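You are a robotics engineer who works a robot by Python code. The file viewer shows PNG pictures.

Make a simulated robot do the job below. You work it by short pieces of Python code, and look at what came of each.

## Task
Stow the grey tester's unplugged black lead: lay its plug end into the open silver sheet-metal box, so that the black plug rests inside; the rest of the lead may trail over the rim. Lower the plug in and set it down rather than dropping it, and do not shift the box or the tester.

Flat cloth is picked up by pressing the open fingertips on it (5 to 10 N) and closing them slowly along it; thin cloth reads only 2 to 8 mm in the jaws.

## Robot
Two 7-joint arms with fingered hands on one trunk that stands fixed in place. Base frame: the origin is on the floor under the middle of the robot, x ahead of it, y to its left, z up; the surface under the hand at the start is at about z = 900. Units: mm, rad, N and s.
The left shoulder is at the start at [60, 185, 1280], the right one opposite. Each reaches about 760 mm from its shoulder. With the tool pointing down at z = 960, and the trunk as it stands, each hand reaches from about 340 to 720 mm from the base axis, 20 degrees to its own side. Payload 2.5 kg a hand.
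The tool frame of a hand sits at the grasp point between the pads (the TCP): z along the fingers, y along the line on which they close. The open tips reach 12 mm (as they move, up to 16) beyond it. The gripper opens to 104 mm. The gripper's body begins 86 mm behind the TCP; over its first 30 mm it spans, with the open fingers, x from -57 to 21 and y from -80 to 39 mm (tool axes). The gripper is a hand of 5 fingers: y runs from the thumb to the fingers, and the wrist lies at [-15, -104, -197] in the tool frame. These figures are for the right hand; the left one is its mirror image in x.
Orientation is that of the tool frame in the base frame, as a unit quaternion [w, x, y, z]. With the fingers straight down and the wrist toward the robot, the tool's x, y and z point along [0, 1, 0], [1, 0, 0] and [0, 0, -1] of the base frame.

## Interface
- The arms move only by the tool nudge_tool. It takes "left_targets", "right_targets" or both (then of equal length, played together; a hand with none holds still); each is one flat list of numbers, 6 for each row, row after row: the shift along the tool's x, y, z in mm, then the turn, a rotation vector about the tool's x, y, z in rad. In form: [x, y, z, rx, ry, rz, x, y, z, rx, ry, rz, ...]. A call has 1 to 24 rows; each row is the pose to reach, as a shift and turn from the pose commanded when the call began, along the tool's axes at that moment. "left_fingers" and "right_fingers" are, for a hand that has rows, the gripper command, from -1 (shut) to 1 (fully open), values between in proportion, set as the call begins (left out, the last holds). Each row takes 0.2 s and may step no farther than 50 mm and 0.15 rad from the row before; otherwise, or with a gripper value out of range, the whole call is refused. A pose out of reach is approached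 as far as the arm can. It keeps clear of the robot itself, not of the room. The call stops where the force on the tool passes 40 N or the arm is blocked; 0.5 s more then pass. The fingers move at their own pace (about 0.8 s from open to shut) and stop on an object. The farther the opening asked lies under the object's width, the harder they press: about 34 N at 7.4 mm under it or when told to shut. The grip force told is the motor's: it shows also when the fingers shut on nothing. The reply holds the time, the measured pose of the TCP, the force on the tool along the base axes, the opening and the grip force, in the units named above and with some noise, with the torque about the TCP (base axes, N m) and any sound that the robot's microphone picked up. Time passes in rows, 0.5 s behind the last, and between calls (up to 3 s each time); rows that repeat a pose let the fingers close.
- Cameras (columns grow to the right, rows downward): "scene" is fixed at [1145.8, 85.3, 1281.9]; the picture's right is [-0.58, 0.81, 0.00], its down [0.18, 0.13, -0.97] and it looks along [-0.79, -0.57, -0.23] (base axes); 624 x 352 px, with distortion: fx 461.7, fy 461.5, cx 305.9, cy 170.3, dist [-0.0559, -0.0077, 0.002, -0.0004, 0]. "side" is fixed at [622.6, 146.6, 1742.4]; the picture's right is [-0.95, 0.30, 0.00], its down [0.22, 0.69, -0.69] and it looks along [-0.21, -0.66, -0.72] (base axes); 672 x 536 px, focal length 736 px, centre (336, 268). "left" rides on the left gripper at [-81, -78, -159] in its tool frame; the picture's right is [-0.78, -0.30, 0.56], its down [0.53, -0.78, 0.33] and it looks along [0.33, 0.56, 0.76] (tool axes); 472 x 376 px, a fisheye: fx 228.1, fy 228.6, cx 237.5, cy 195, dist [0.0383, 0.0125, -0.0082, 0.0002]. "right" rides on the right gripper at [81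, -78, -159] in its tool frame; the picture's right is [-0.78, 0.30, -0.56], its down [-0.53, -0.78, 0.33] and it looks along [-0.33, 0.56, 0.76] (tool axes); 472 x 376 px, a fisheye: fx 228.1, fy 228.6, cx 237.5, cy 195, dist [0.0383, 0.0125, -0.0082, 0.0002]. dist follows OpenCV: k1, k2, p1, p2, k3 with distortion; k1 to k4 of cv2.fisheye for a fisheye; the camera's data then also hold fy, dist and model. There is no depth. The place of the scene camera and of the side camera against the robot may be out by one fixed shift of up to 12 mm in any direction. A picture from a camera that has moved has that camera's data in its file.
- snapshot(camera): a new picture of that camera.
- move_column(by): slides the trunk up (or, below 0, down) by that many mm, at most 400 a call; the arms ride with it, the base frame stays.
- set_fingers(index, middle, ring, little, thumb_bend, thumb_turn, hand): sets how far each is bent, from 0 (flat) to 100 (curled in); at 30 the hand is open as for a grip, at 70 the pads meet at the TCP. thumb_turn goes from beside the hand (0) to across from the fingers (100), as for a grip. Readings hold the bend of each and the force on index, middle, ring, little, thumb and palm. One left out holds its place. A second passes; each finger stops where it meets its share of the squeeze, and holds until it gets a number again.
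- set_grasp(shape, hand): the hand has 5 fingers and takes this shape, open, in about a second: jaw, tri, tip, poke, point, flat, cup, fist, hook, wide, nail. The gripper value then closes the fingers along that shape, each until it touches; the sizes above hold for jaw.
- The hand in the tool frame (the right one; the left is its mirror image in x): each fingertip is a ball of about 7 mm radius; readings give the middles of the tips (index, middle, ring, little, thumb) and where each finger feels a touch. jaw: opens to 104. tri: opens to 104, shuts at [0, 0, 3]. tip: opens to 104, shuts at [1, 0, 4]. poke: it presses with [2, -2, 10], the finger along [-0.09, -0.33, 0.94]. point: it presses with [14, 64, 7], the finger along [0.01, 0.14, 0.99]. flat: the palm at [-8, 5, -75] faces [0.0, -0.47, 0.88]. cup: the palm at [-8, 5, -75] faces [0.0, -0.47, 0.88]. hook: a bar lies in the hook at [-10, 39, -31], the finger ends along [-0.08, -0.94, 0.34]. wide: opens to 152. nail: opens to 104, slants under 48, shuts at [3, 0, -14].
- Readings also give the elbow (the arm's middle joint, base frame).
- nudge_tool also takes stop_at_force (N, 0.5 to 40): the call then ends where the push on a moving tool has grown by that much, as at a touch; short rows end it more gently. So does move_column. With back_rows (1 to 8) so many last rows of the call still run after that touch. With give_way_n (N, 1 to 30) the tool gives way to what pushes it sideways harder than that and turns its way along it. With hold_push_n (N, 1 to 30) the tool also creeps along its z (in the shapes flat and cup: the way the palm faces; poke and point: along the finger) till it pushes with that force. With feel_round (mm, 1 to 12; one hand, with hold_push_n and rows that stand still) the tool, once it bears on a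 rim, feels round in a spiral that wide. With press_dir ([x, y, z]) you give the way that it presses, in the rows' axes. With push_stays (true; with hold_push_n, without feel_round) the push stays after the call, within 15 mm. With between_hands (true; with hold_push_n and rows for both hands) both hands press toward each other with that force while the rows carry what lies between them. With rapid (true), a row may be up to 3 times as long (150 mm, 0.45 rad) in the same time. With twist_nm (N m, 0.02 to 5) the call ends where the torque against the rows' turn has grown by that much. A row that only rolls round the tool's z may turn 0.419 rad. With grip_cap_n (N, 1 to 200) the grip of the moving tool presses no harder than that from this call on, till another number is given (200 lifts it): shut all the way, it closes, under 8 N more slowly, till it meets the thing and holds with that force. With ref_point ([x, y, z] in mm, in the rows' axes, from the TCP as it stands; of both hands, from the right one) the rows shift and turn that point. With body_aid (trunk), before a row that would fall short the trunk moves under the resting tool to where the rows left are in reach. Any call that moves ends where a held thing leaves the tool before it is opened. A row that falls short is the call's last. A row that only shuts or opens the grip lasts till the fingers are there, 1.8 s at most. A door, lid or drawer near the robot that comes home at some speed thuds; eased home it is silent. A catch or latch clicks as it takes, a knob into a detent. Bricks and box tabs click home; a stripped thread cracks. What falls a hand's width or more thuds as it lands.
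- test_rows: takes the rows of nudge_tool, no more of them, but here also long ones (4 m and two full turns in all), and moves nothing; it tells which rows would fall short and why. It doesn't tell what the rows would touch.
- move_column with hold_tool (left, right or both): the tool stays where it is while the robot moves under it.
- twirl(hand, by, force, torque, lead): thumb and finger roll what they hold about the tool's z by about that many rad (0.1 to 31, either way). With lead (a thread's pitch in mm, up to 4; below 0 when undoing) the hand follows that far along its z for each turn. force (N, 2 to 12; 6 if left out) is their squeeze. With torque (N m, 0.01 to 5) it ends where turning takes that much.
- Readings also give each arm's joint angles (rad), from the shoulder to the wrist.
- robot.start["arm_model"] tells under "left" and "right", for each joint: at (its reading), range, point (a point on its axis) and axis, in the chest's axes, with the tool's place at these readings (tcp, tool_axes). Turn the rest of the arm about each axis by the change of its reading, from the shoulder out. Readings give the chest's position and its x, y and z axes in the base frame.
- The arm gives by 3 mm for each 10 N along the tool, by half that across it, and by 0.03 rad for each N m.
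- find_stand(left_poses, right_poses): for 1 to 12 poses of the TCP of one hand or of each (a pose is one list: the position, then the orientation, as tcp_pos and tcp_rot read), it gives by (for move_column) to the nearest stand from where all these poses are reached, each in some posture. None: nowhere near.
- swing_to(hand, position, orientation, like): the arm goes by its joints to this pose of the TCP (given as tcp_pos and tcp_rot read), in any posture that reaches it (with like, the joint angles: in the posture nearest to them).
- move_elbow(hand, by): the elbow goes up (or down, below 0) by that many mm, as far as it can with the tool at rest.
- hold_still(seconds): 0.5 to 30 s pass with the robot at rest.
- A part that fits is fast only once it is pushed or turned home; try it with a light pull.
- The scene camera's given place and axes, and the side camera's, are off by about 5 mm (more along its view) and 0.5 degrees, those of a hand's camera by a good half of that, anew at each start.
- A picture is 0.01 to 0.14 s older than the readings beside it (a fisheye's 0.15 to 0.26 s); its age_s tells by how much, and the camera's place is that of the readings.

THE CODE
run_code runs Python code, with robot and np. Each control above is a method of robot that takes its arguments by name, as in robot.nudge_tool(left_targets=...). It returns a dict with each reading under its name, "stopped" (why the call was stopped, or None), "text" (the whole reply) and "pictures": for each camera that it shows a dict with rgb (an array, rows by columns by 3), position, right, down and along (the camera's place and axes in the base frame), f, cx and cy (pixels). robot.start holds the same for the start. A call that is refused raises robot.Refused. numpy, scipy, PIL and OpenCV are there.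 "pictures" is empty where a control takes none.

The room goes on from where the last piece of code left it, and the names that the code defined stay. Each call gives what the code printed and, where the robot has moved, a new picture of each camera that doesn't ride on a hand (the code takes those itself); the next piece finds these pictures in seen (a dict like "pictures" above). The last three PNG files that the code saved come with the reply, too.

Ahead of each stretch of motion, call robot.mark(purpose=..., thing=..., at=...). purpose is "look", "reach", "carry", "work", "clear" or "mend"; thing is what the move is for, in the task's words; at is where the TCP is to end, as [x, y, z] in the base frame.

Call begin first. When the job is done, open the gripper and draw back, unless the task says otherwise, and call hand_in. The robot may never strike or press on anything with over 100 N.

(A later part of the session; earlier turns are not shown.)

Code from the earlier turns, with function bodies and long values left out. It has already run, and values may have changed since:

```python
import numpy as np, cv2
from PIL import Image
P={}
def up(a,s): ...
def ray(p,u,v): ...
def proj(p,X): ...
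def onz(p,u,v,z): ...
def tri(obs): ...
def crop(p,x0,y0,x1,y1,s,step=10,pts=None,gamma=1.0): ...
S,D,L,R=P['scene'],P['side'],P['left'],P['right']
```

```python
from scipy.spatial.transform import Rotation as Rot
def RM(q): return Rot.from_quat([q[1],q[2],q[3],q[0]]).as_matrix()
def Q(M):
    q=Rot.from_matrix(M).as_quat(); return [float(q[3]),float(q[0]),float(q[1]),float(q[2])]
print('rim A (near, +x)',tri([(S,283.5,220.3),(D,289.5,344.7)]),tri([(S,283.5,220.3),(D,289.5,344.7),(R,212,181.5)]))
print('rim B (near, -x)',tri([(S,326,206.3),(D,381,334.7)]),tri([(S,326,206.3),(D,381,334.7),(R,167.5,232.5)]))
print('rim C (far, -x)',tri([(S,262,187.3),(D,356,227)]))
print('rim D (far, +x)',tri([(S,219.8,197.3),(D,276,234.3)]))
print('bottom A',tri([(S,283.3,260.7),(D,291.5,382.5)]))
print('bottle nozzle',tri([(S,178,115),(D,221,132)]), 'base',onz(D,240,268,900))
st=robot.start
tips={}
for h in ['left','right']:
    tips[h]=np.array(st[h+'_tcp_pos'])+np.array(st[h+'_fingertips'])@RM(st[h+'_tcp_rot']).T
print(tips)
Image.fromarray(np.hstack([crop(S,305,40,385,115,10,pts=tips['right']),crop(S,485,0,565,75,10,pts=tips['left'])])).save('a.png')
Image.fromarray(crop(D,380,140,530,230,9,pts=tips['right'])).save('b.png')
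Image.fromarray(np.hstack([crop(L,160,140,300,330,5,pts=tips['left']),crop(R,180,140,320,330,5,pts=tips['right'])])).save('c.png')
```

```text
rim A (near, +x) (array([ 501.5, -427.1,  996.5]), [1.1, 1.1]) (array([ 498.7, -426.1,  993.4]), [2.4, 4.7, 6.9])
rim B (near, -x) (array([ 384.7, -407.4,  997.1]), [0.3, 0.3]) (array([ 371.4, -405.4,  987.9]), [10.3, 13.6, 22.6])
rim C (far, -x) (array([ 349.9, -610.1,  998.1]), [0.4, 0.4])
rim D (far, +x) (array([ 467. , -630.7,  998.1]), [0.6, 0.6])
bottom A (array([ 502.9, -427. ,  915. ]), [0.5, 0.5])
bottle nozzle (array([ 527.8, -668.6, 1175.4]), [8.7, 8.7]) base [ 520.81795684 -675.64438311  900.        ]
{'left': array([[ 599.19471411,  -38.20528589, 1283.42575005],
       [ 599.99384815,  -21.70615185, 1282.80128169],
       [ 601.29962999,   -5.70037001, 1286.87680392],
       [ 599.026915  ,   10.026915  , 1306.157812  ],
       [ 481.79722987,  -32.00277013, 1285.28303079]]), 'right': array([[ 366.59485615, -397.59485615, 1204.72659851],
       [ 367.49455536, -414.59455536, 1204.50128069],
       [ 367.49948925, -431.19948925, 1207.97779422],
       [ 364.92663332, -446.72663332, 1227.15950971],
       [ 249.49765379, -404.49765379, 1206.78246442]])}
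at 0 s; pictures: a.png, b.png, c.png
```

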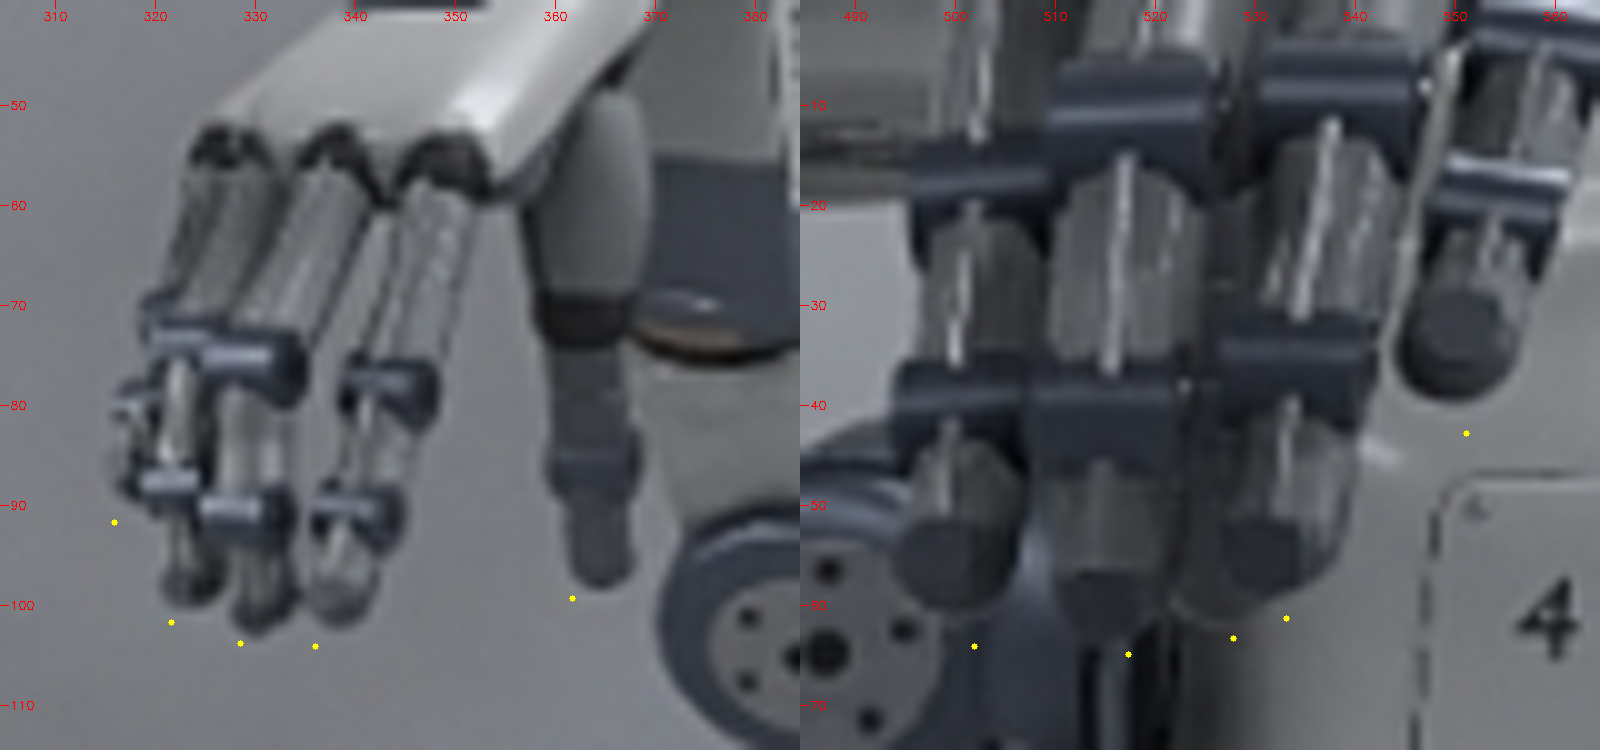

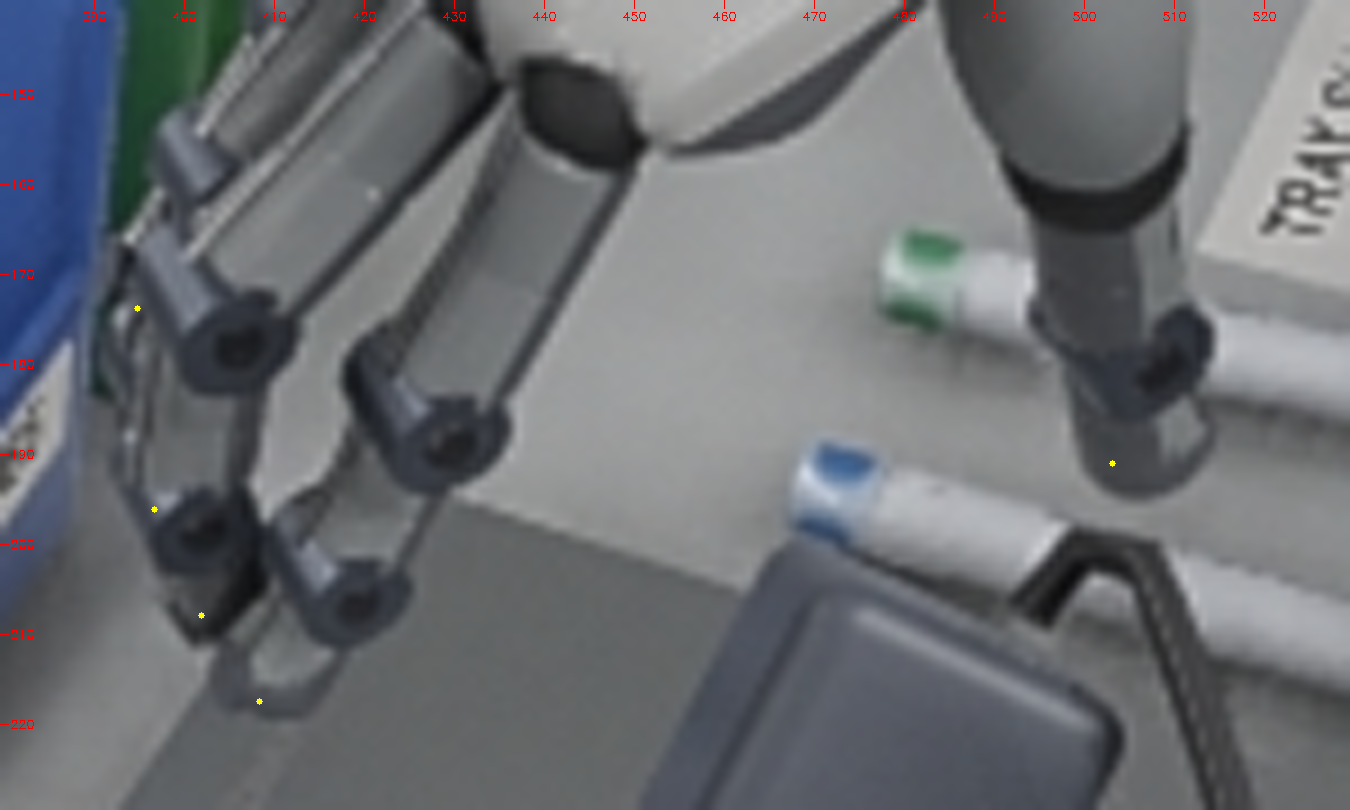

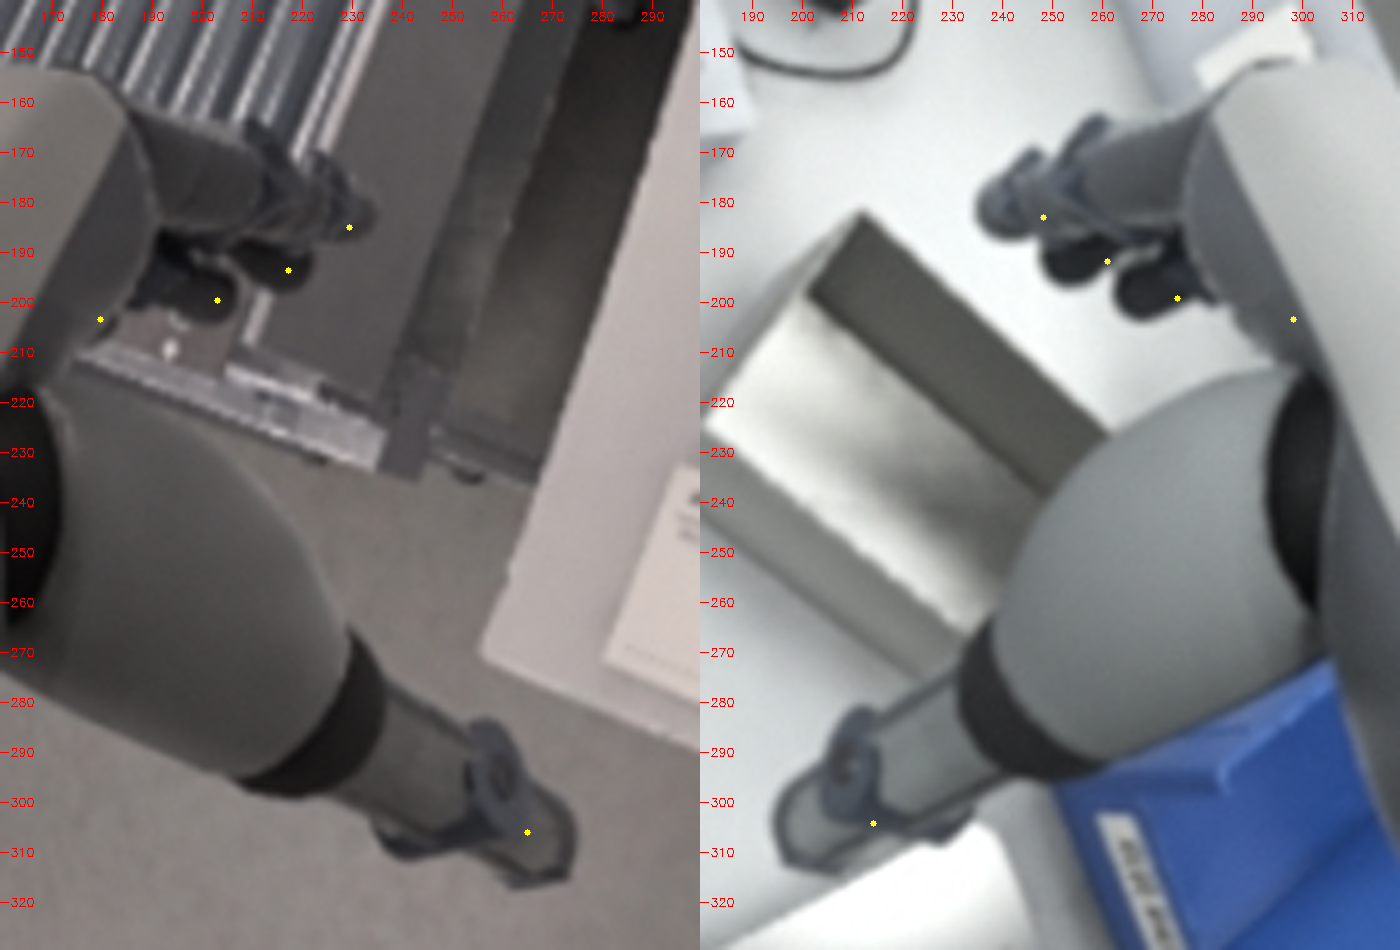

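```python
Image.fromarray(crop(S,280,205,540,352,6)).save('a.png')
Image.fromarray(crop(L,270,30,472,300,5)).save('b.png')
Image.fromarray(crop(R,35,35,260,190,6)).save('c.png')
```

```text
at 0 s; pictures: a.png, b.png, c.png
```

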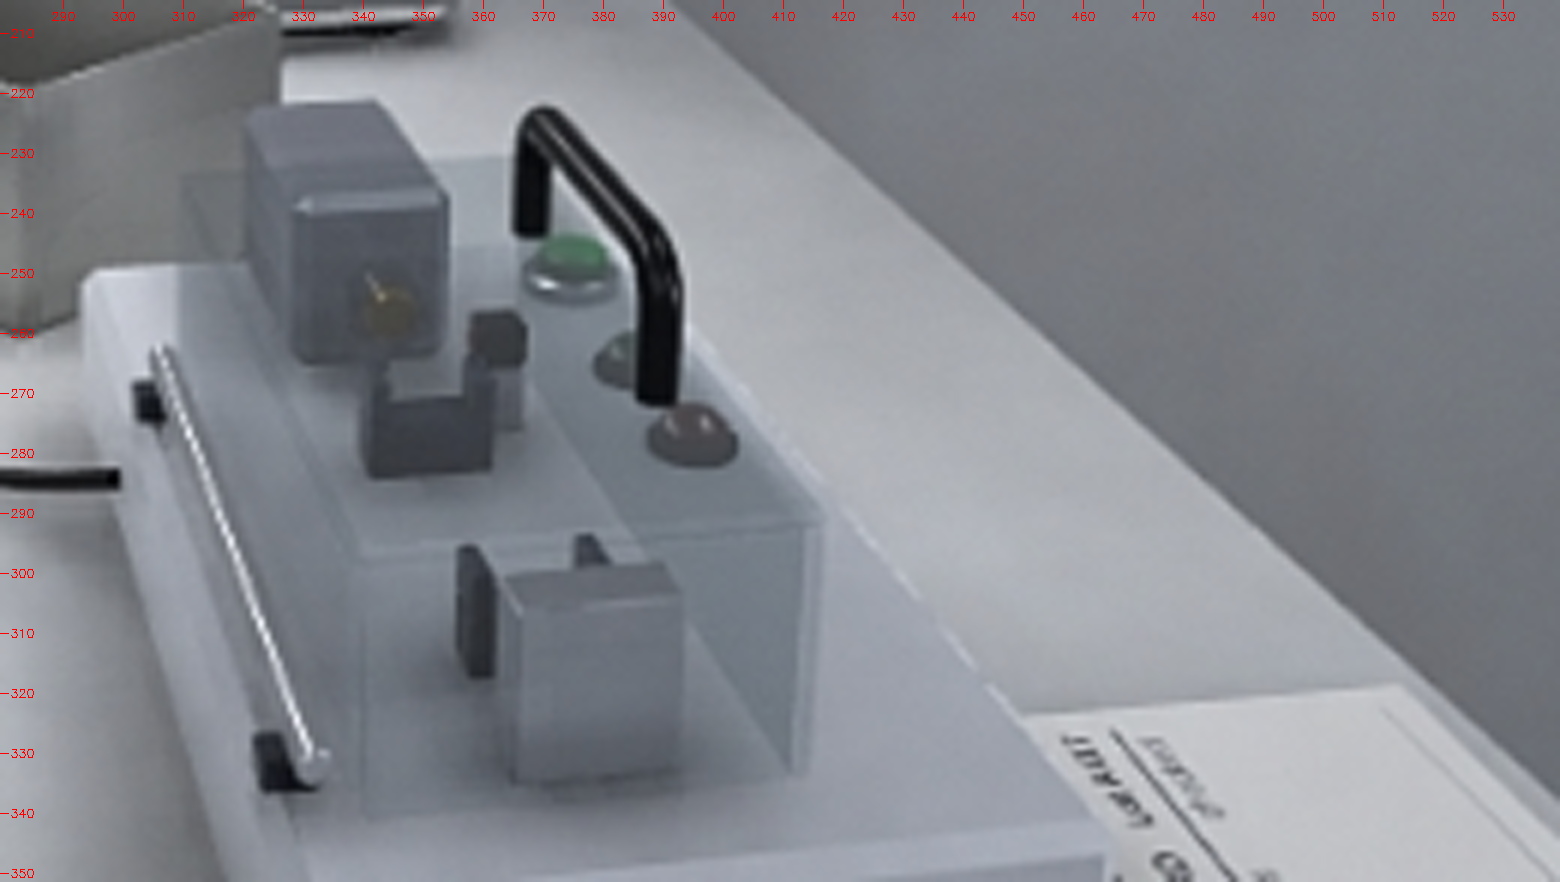

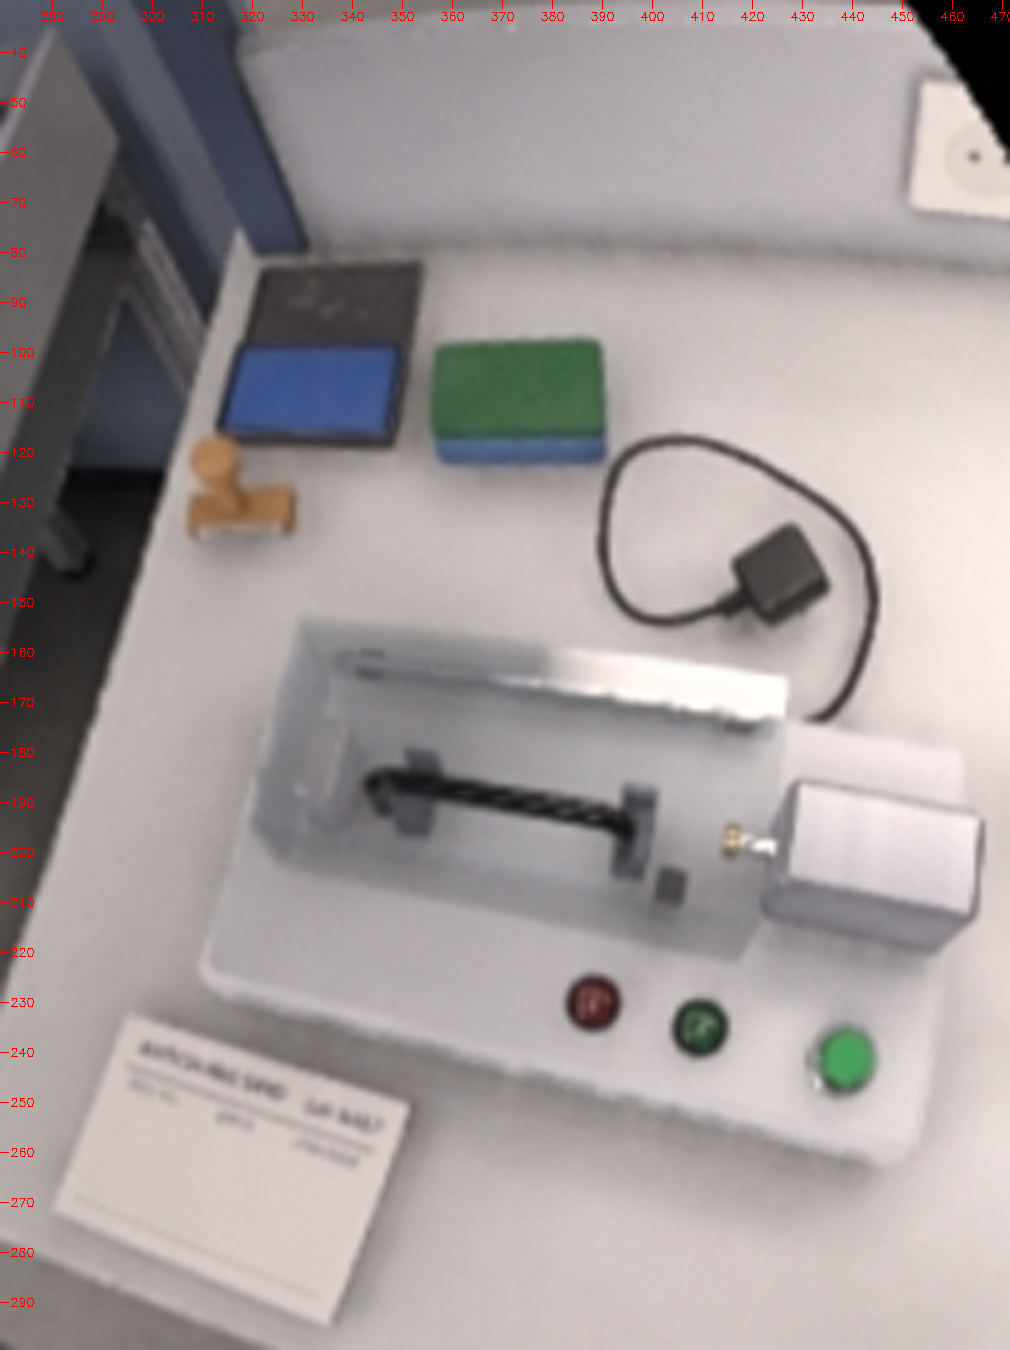

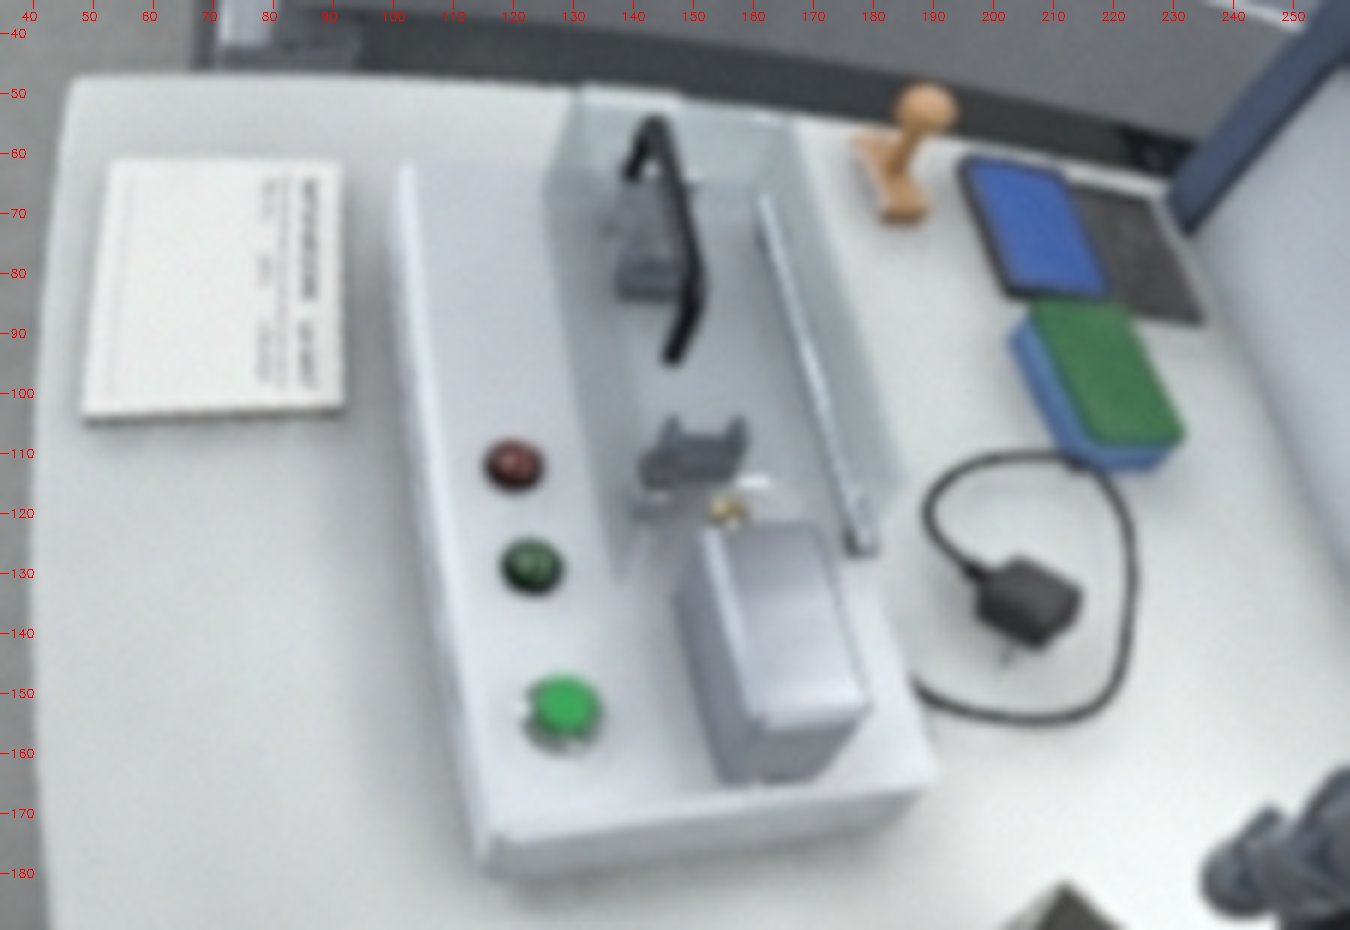

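```python
Image.fromarray(crop(D,0,380,360,536,5)).save('a.png')
Image.fromarray(crop(S,0,0,280,352,4,step=20)).save('b.png')
Image.fromarray(crop(D,0,0,360,330,4,step=20)).save('c.png')
```

```text
at 0 s; pictures: a.png, b.png, c.png
```

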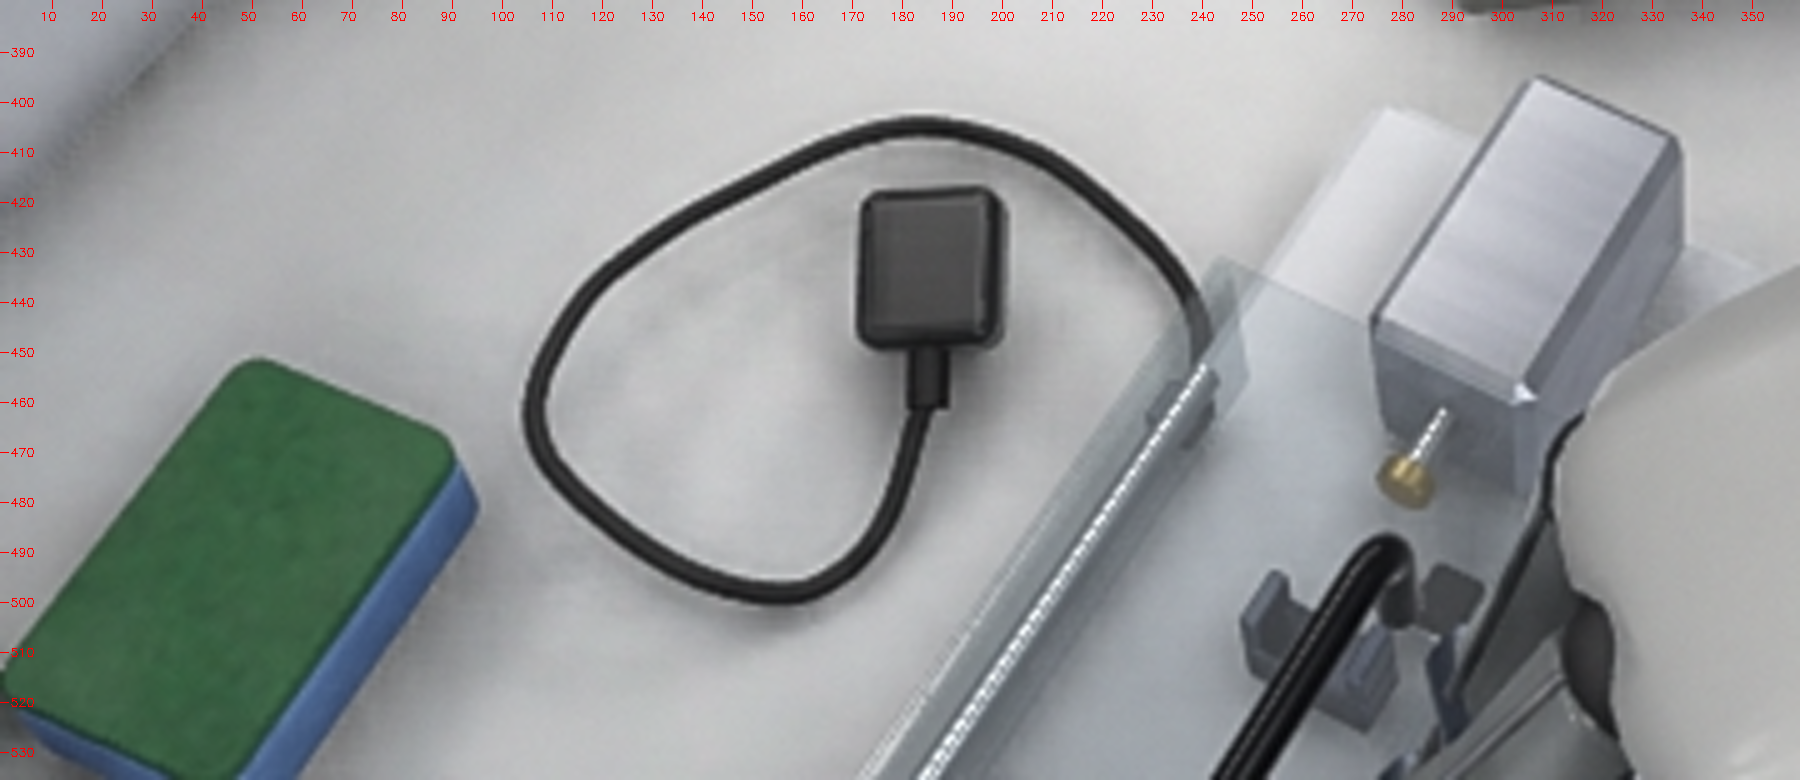

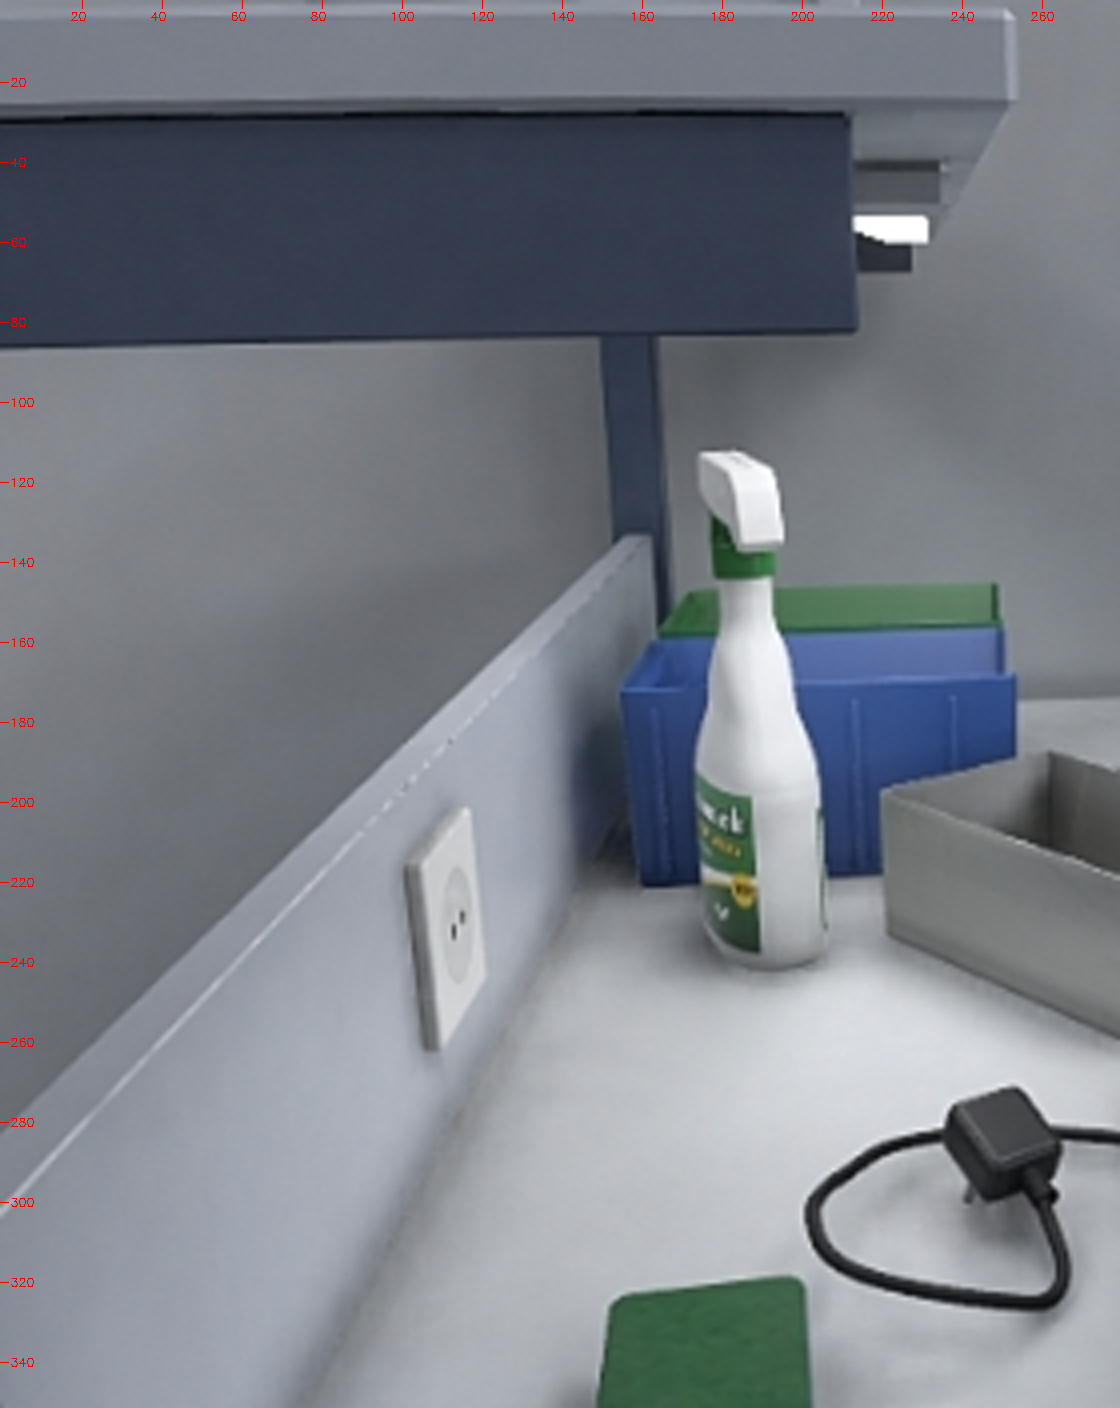

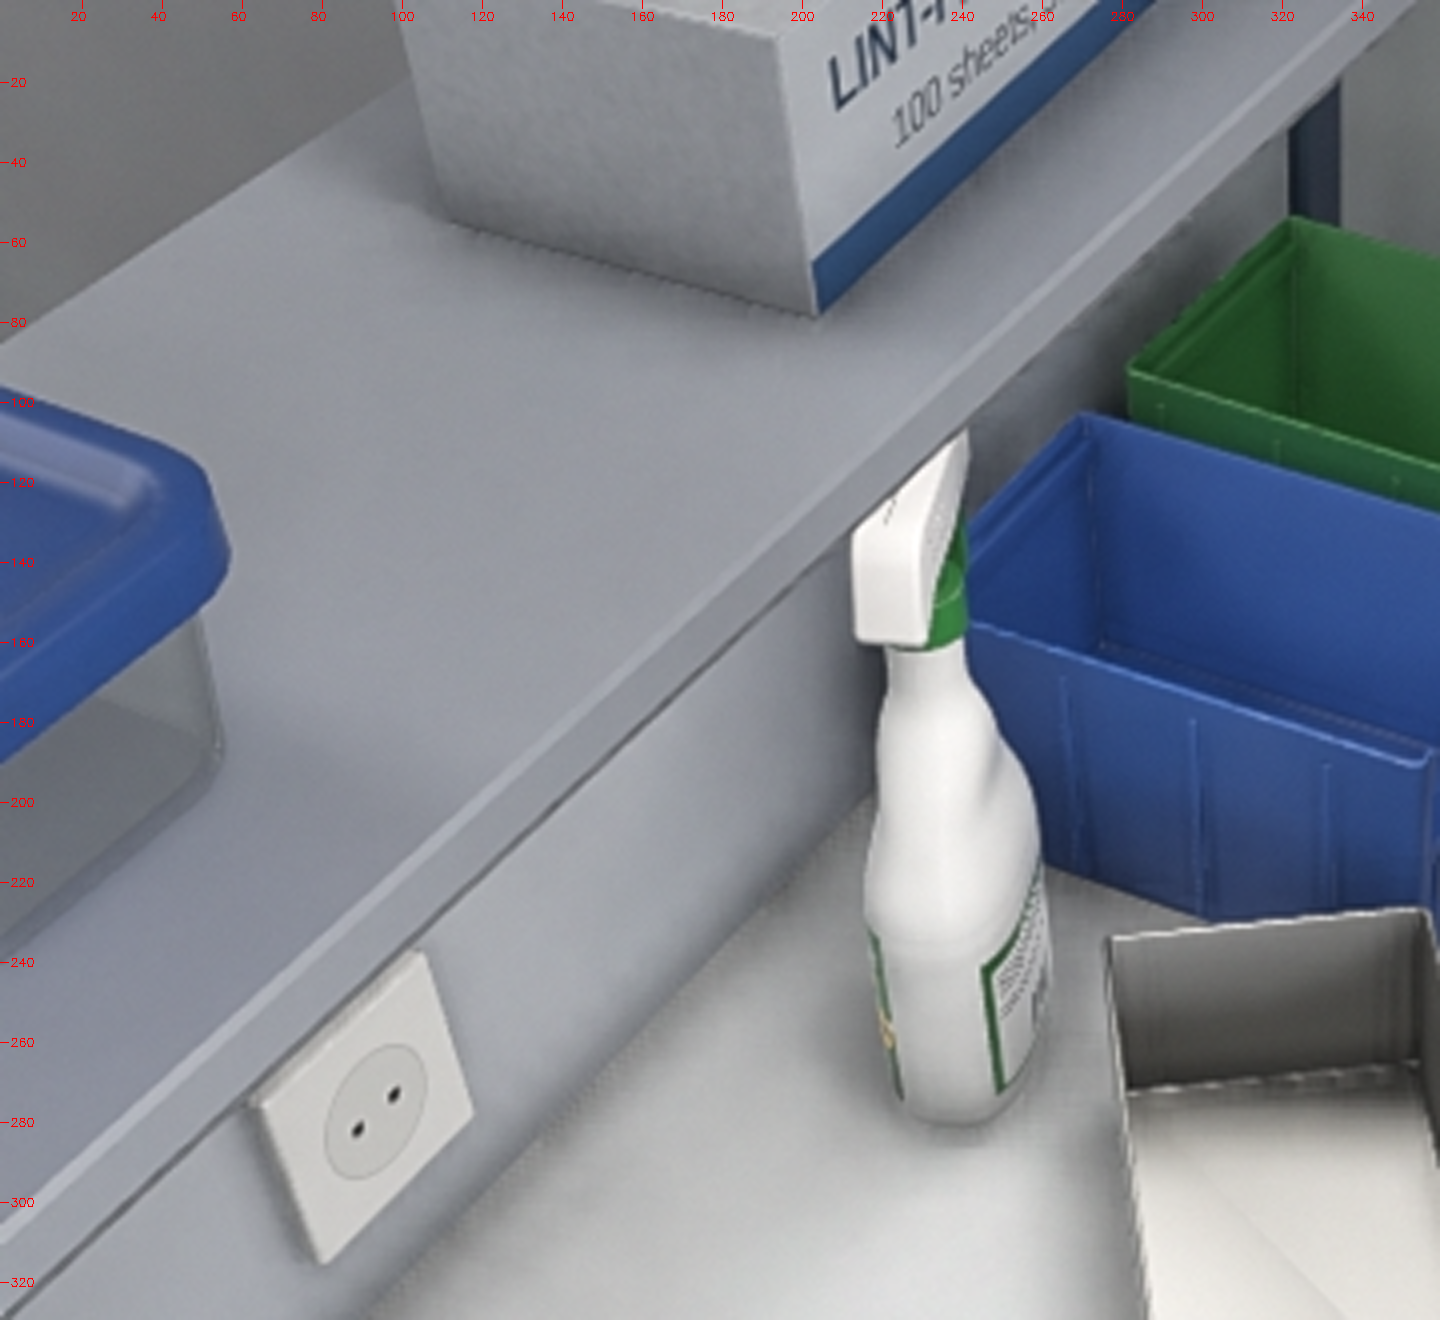

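```python
from scipy.optimize import least_squares
cams={'S':S,'D':D,'L':L,'R':R}
obs={
'plug':{'S':(251,280.5),'D':(185,431.5),'L':(425.5,143),'R':(206.5,133.5)},
'relief':{'S':(261.5,298.5),'D':(185,461),'L':(413.5,151),'R':(195.5,129)},
'A':{'S':(283.5,220.3),'D':(289.5,344.7),'R':(212,181.5)},
'B':{'S':(326,206.3),'D':(381,334.7),'R':(167.5,232.5)},
'C':{'S':(262,187.3),'D':(356,227)},
'Dd':{'S':(219.8,197.3),'D':(276,234.3)},
'Ab':{'S':(283.3,260.7),'D':(291.5,382.5)},
'btn':{'S':(375.2,246.5),'L':(438.8,241.3),'R':(128.6,152)},
'red':{'S':(395,277),'L':(388.2,230),'R':(120.2,112)},
'grn':{'L':(409.6,235),'R':(123.2,129)},
'brass':{'S':(344.3,256),'D':(280.8,476),'L':(415.7,197.6),'R':(155.7,119.6)},
'stamp':{'L':(312.7,121.5),'R':(189,53)},
'paper1':{'S':(513,318.3),'L':(335.8,294.5),'R':(48.3,103.7)},
'sock1':{'S':(112.8,232.5),'D':(89,281.8),'L':(464.3,60.8)},
'sock2':{'S':(115.2,228.8),'D':(97.9,273.2)},
'sockBL':{'S':(109.5,262),'D':(81,315.5),'L':(451.5,71.3)},
'sockTL':{'S':(104.5,215.8),'D':(64.5,275),'L':(453.8,45.8)},
'hood':{'S':(309.5,233.3),'D':(243.5,430.5),'L':(427,165)},
'padc':{'L':(354,82),'R':(235,88.5)},
'sp1':{'S':(199.5,319.5),'D':(89.5,467.5),'L':(390,116.3),'R':(217,108.5)},
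'sp2':{'S':(153,324),'D':(50,451.5),'L':(389,97.8),'R':(231.5,107.5)},
}
fixed=[('S',tips['right'][0],(338.5,98.7)),('S',tips['right'][1],(330.7,99.5)),('S',tips['right'][2],(323.7,97)),('S',tips['right'][4],(364.7,94.8)),
('S',tips['left'][0],(500.3,54.3)),('S',tips['left'][1],(515.5,56.5)),('S',tips['left'][2],(532.3,53)),('S',tips['left'][3],(550.3,33.5)),
('D',tips['right'][0],(410,212.5)),('D',tips['right'][4],(506.3,187.3)),
('R',tips['right'][0],(241.5,181)),('R',tips['right'][1],(254,190.5)),('R',tips['right'][2],(268.3,197.5)),('R',tips['right'][4],(203.5,304.5)),
('L',tips['left'][0],(228.5,182)),('L',tips['left'][1],(215.5,191.5)),('L',tips['left'][2],(200.5,198)),('L',tips['left'][4],(265.5,307.5))]
def adj(p,x):
    q=dict(p);M=Rot.from_rotvec(x[3:6]).as_matrix()
    q['position']=p['position']+x[:3]
    for k in ['right','down','along']: q[k]=M@p[k]
    return q
names=list(obs)
X0=np.array([tri([(cams[c],*uv) for c,uv in obs[n].items()])[0] for n in names])
def unpack(x):
    cs={}
    for i,c in enumerate('SDLR'):
        y=x[6*i:6*i+6].copy()
        if c in 'SD': y[:3]+=x[24:27]
        cs[c]=adj(cams[c],y)
    return cs,x[27:].reshape(-1,3)
def res(x):
    cs,X=unpack(x);r=[]
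    for n,Xi in zip(names,X):
        for c,uv in obs[n].items(): r+=list((proj(cs[c],Xi)[0]-uv)/0.7)
    for c,Xi,uv in fixed: r+=list((proj(cs[c],Xi)[0]-uv)/1.2)
    for i,c in enumerate('SDLR'):
        r+=list(x[6*i:6*i+3]/(5 if c in 'SD' else 3.5))+list(x[6*i+3:6*i+6]/(0.008 if c in 'SD' else 0.008))
    r+=list(x[24:27]/7)
    return np.array(r)
sol=least_squares(res,np.r_[np.zeros(27),X0.ravel()],loss='soft_l1',x_scale=np.r_[np.tile([1,1,1,.002,.002,.002],4),np.ones(3+X0.size)])
cs,X=unpack(sol.x)
np.set_printoptions(suppress=True,precision=3,linewidth=160)
print(sol.cost);print(sol.x[:24].reshape(4,6),sol.x[24:27])
W={}
for n,Xi in zip(names,X):
    W[n]=Xi;print(n,Xi.round(1),{c:(proj(cs[c],Xi)[0]-uv).round(1).tolist() for c,uv in obs[n].items()})
for c,Xi,uv in fixed: print(c,(proj(cs[c],Xi)[0]-uv).round(1))
```

```text
42.0160622675431
[[-2.368  3.561 -3.713  0.    -0.003  0.014]
 [ 2.395 -0.563  1.187  0.     0.003  0.006]
 [ 1.455  2.528 -4.106 -0.006  0.001  0.001]
 [ 1.26  -7.098  0.66  -0.001 -0.008  0.001]] [ 0.04   6.074 -4.166]
plug [ 655.4 -372.6  938.4] {'S': [-0.1, 0.1], 'D': [0.1, -0.2], 'L': [-0.2, 0.1], 'R': [-0.0, -0.2]}
relief [ 663.2 -343.4  919.7] {'S': [0.2, 0.2], 'D': [-0.2, -0.3], 'L': [-0.0, 0.3], 'R': [0.1, -0.1]}
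A [ 503.8 -429.7  985.3] {'S': [-0.6, -0.4], 'D': [0.0, 0.2], 'R': [-0.5, 0.1]}
B [ 377.5 -416.6  975.8] {'S': [0.0, 2.9], 'D': [3.4, -0.2], 'R': [11.8, -1.5]}
C [ 350.5 -618.1  984.7] {'S': [0.1, 0.1], 'D': [-0.1, -0.1]}
Dd [ 469.7 -636.9  985.5] {'S': [-0.1, -0.1], 'D': [0.1, 0.1]}
Ab [ 504.7 -429.4  902.7] {'S': [0.0, 0.0], 'D': [-0.0, -0.0]}
btn [ 465.7 -253.8  961.6] {'S': [-0.0, 0.1], 'L': [0.3, -0.4], 'R': [-0.5, -0.1]}
red [ 540.3 -179.7  954.6] {'S': [-0.1, 0.0], 'L': [0.2, -0.2], 'R': [-0.4, -0.1]}
grn [ 508.7 -211.8  953.6] {'L': [0.1, -0.3], 'R': [-0.4, 0.0]}
brass [ 560.2 -258.   976.5] {'S': [0.5, -0.1], 'D': [-0.3, -0.1], 'L': [-0.2, -0.1], 'R': [-0.0, 0.6]}
stamp [ 872.  -183.   964.9] {'L': [-0.0, 0.1], 'R': [0.1, -0.0]}
paper1 [478.9 -16.3 909.7] {'S': [-0.4, 0.0], 'L': [-0.3, 0.1], 'R': [-0.3, -0.1]}
sock1 [ 742.  -614.6  990.9] {'S': [-0.1, -0.0], 'D': [0.1, -0.0], 'L': [-0.1, -0.0]}
sock2 [ 729.  -628.   990.8] {'S': [0.0, 0.0], 'D': [-0.0, -0.0]}
sockBL [ 764.5 -594.7  949.1] {'S': [0.2, 0.2], 'D': [-0.1, -0.0], 'L': [0.2, -0.2]}
sockTL [ 765.7 -593.6 1032.6] {'S': [-0.3, -0.4], 'D': [-0.0, 0.2], 'L': [0.2, 0.4]}
hood [ 589.6 -305.4 1012.9] {'S': [0.2, 0.0], 'D': [-0.2, 0.0], 'L': [0.2, 0.1]}
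padc [ 953.3 -374.   911.8] {'L': [-0.1, 0.4], 'R': [0.4, -0.1]}
sp1 [ 773.4 -360.4  931. ] {'S': [-0.5, -0.2], 'D': [0.7, 0.7], 'L': [-0.0, -0.7], 'R': [0.3, -0.0]}
sp2 [ 819.3 -398.1  931.9] {'S': [1.3, 0.2], 'D': [-0.6, -0.2], 'L': [0.0, 0.0], 'R': [0.7, 0.6]}
S [-0.4  0.2]
S [-0.1 -0.9]
S [ 0.  -0.5]
S [-0.5 -0.3]
S [0.5 1.2]
S [ 0.7 -0.3]
S [-0.4 -0.7]
S [-0.3  0.1]
D [0.4 0.3]
D [-1.1 -0.1]
R [-0.7  0.6]
R [-0.  -0.1]
R [-0.   0.6]
R [ 1.  -0.6]
L [-0.2  1.1]
L [0.3 0.4]
L [ 0.7 -0. ]
L [-1.  -0.4]
at 0 s; pictures: none, as the robot has not moved
```

```python
obs['B']['R']=(179.7,224.3)
sol=least_squares(res,sol.x,loss='soft_l1',x_scale=np.r_[np.tile([1,1,1,.002,.002,.002],4),np.ones(3+X0.size)])
cs,X=unpack(sol.x); print(sol.cost);print(sol.x[:24].reshape(4,6),sol.x[24:27])
W=dict(zip(names,X))
for n in ['plug','relief','A','B','C','Dd','Ab','hood']: print(n,W[n].round(1))
S2,D2,L2,R2=[cs[c] for c in 'SDLR']
print('Bb',tri([(D2,379,372.5),(R2,167.5,232.5)]))
pc=[tri([(S2,238.5,276),(D2,174,419),(L2,427.5,135)]),tri([(S2,253.5,271.5),(D2,196,418),(L2,434,145)]),tri([(S2,263.5,285),(D2,195.5,445),(L2,423,151.5)]),tri([(S2,249,290),(D2,173.5,445),(L2,417,142)])]
print(pc)
print('pin',tri([(S2,241.5,300),(R2,202,145.5)]))
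# lead: for points in side picture, find best match on polyline in scene picture
cS=np.array([(261,299),(263,306),(265,315),(265,321),(260,325),(250,324.7),(235,323),(220,319.8),(210,315.5),(204,309),(202.7,303),(205,297.5),(212,292),(220,286.8),(228,284.3),(236,283),(250,282),(263,282.5),(275,283.5),(285,284.3),(299,284.3)])
cD=np.array([(184,461),(181,472),(177.5,484),(170,493),(157,498.3),(142,496),(126,487),(112,476),(106.3,464),(108.5,451),(118,437),(135,424.5),(155,414),(170,407),(184,404.5),(200,407.5),(215,416),(229,429),(238,441),(239.5,451)])
def dens(c,n=15): return np.vstack([np.linspace(a,b,n,endpoint=False) for a,b in zip(c[:-1],c[1:])]+[c[-1:]])
dS=dens(cS)
lead=[]
for uv in cD:
    zs=np.arange(900,950,0.5); Xs=np.array([onz(D2,*uv,z) for z in zs]); q=proj(S2,Xs)
    d=np.linalg.norm(q[:,None]-dS[None],axis=2).min(1); i=d.argmin(); lead.append(Xs[i]); print(uv,Xs[i].round(0),d[i].round(1))
lead=np.array(lead); print(np.linalg.norm(np.diff(lead,axis=0),axis=1).sum())
print('lead root',tri([(S2,299.5,284.3),(D2,239,457)]))
print('tester corner top',tri([(S2,295.5,249.5),(D2,277,401.3),(L2,461.5,179.5),(R2,190,165)]))
print('tester other',onz(L2,451,261,950),onz(L2,310,223,950))
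print('block top',tri([(S2,322,222.5),(D2,306.8,395),(L2,465.5,193)]),tri([(S2,330,237.5),(D2,275,443.5),(L2,429.5,186)]))
print('hood corners',onz(S2,339.5,298,1013),onz(S2,416,291,1013),onz(S2,370,230,1013))
print('handle',tri([(S2,370,224),(D2,277,489),(R2,150,84)]))
print('bottle',tri([(S2,185,136),(D2,222,160)]),onz(D2,238,268,902))
# shelf front edge
for z in (1330,1350,1370,1390):
    print(z,onz(D2,0,308,z).round(0),onz(D2,345,0,z).round(0), onz(S2,252,3,z).round(0), onz(S2,252,24.5,z).round(0), onz(S2,232,57,z).round(0))
```

```text
17.069822738275715
[[-1.453  3.871 -3.809  0.    -0.001  0.014]
 [ 1.246 -0.862  0.966  0.     0.002  0.007]
 [ 1.522  2.399 -3.953 -0.006  0.002  0.002]
 [ 1.062 -6.736  1.217 -0.001 -0.007 -0.   ]] [-0.365  5.52  -5.021]
plug [ 655.3 -372.6  938.4]
relief [ 663.1 -343.5  919.8]
A [ 503.9 -429.7  985.3]
B [ 385.5 -410.3  985.6]
C [ 351.7 -616.6  985.9]
Dd [ 470.5 -635.7  986.4]
Ab [ 505.1 -428.8  903.5]
hood [ 589.5 -305.4 1013. ]
Bb (array([ 385.9, -409.6,  905. ]), [1.4, 1.4])
[(array([ 665.5, -388.9,  945.5]), [0.3, 0.6, 0.9]), (array([ 637.9, -383.1,  944.4]), [0.4, 1.2, 0.9]), (array([ 645.3, -355.3,  931.6]), [0.5, 1.6, 1.3]), (array([ 672. , -361.2,  932.7]), [0.1, 0.4, 0.3])]
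pin (array([ 654.1, -389.3,  895.5]), [5.7, 5.7])
[184. 461.] [ 664. -344.  919.] 0.2
[181. 472.] [ 670. -334.  912.] 0.2
[177.5 484. ] [ 678. -325.  903.] 0.1
[170. 493.] [ 688. -315.  904.] 0.0
[157.  498.3] [ 702. -302.  923.] 0.2
[142. 496.] [ 720. -316.  913.] 0.4
[126. 487.] [ 736. -330.  918.] 0.2
[112. 476.] [ 750. -346.  925.] 0.3
[106.3 464. ] [ 754. -361.  930.] 0.1
[108.5 451. ] [ 750. -377.  932.] 0.2
[118. 437.] [ 736. -390.  936.] 0.0
[135.  424.5] [ 716. -416.  917.] 0.0
[155. 414.] [ 689. -423.  919.] 0.1
[170. 407.] [ 669. -430.  916.] 0.1
[184.  404.5] [ 651. -431.  912.] 0.1
[200.  407.5] [ 632. -421.  910.] 0.2
[215. 416.] [ 615. -402.  910.] 0.3
[229. 429.] [ 602. -377.  911.] 0.1
[238. 441.] [ 594. -356.  912.] 0.1
[239.5 451. ] [ 596. -338.  918.] 0.1
414.0815038835412
lead root (array([ 597.5, -322.6,  925.1]), [2.7, 2.7])
tester corner top (array([ 535.9, -376.3,  948.6]), [1.6, 1.2, 1.9, 2.0])
tester other [ 419.621 -257.743  950.   ] [643.98  -41.245 950.   ]
block top (array([ 505.9, -338.8, 1000. ]), [0.1, 0.1, 0.2]) (array([ 557.9, -287.3,  999.7]), [0.6, 0.6, 0.3])
hood corners [ 736.365 -157.33  1013.   ] [ 669.682  -93.168 1013.   ] [ 520.624 -235.823 1013.   ]
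handle (array([ 572.2, -209.8, 1043.1]), [1.0, 0.6, 1.0])
bottle (array([ 534.7, -657.4, 1126.4]), [3.7, 3.7]) [ 529.486 -666.468  902.   ]
1330 [ 753. -259. 1330.] [ 363. -647. 1330.] [ 805. -218. 1330.] [ 624. -385. 1330.] [-1643. -2709.  1330.]
1350 [ 746. -239. 1350.] [ 376. -608. 1350.] [ 685. -328. 1350.] [ 441. -554. 1350.] [-2622. -3694.  1350.]
1370 [ 740. -219. 1370.] [ 389. -569. 1370.] [ 566. -438. 1370.] [ 258. -723. 1370.] [-3601. -4679.  1370.]
1390 [ 734. -199. 1390.] [ 402. -529. 1390.] [ 447. -547. 1390.] [  76. -891. 1390.] [-4580. -5664.  1390.]
at 0 s; pictures: none, as the robot has not moved
```

```python
R0=np.array([[0,1,0],[1,0,0],[0,0,-1.]]).T
def ori(yaw,pitch=0,roll=0):
    # yaw about base z; pitch>0: fingers lean forward (wrist back); roll>0: hand leans to tool +x
    return Rot.from_euler('z',yaw,degrees=True).as_matrix()@R0@Rot.from_euler('x',-pitch,degrees=True).as_matrix()@Rot.from_euler('y',-roll,degrees=True).as_matrix()
print(ori(0,10,0),ori(0,0,10))
def rows(cur,poses):
    p0,M0=cur;out=[]
    for p,M in poses:
        out+=list(M0.T@(np.array(p)-p0))+list(Rot.from_matrix(M0.T@M).as_rotvec())
    return [float(v) for v in out]
cur=(np.array(st['right_tcp_pos']),RM(st['right_tcp_rot']))
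G=np.array([654.5,-374,932.])
for yaw,pitch in [(-12,0),(-12,5),(-12,10),(-12,15)]:
    r=robot.test_rows(right_targets=rows(cur,[(G+[-20,0,90],ori(yaw,pitch)),(G,ori(yaw,pitch))]))
    print(yaw,pitch,r['text'])
    r=robot.find_stand(right_poses=[list(G)+Q(ori(yaw,pitch)),list(G+[0,0,80])+Q(ori(yaw,pitch)),[425,-535,1050]+Q(ori(-55)),[425,-535,930]+Q(ori(-55))])
    print(r['text'])
```

```text
[[ 0.     0.985  0.174]
 [ 1.     0.     0.   ]
 [ 0.     0.174 -0.985]] [[ 0.     1.     0.   ]
 [ 0.985  0.    -0.174]
 [-0.174  0.    -0.985]]
-12 0 right hand would fall short: row 1, 2 (row 1: joint 1, 2 at its end (1 is at the shoulder); short by 28.0 mm and 0.017 rad; the last pose is in reach with the trunk moved by -50.0 mm; with body_aid the robot looks for a place from which the rows are in reach)
right fingertips at the last pose, as now bent (base frame): [[713.0, -379.0, 928.0], [711.0, -396.0, 927.0], [707.0, -413.0, 931.0], [702.0, -427.0, 950.0], [597.0, -361.0, 929.0]]
by: None
-12 5 every row is in reach
right fingertips at the last pose, as now bent (base frame): [[713.0, -379.0, 933.0], [711.0, -396.0, 933.0], [707.0, -413.0, 937.0], [700.0, -427.0, 955.0], [598.0, -361.0, 924.0]]
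by: None
-12 10 every row is in reach
right fingertips at the last pose, as now bent (base frame): [[713.0, -379.0, 938.0], [710.0, -396.0, 938.0], [706.0, -413.0, 942.0], [698.0, -426.0, 960.0], [599.0, -361.0, 919.0]]
by: -100.0
-12 15 every row is in reach
right fingertips at the last pose, as now bent (base frame): [[712.0, -379.0, 943.0], [710.0, -396.0, 943.0], [705.0, -412.0, 947.0], [695.0, -426.0, 964.0], [600.0, -361.0, 914.0]]
by: -100.0
at 0 s; pictures: scene, side
```

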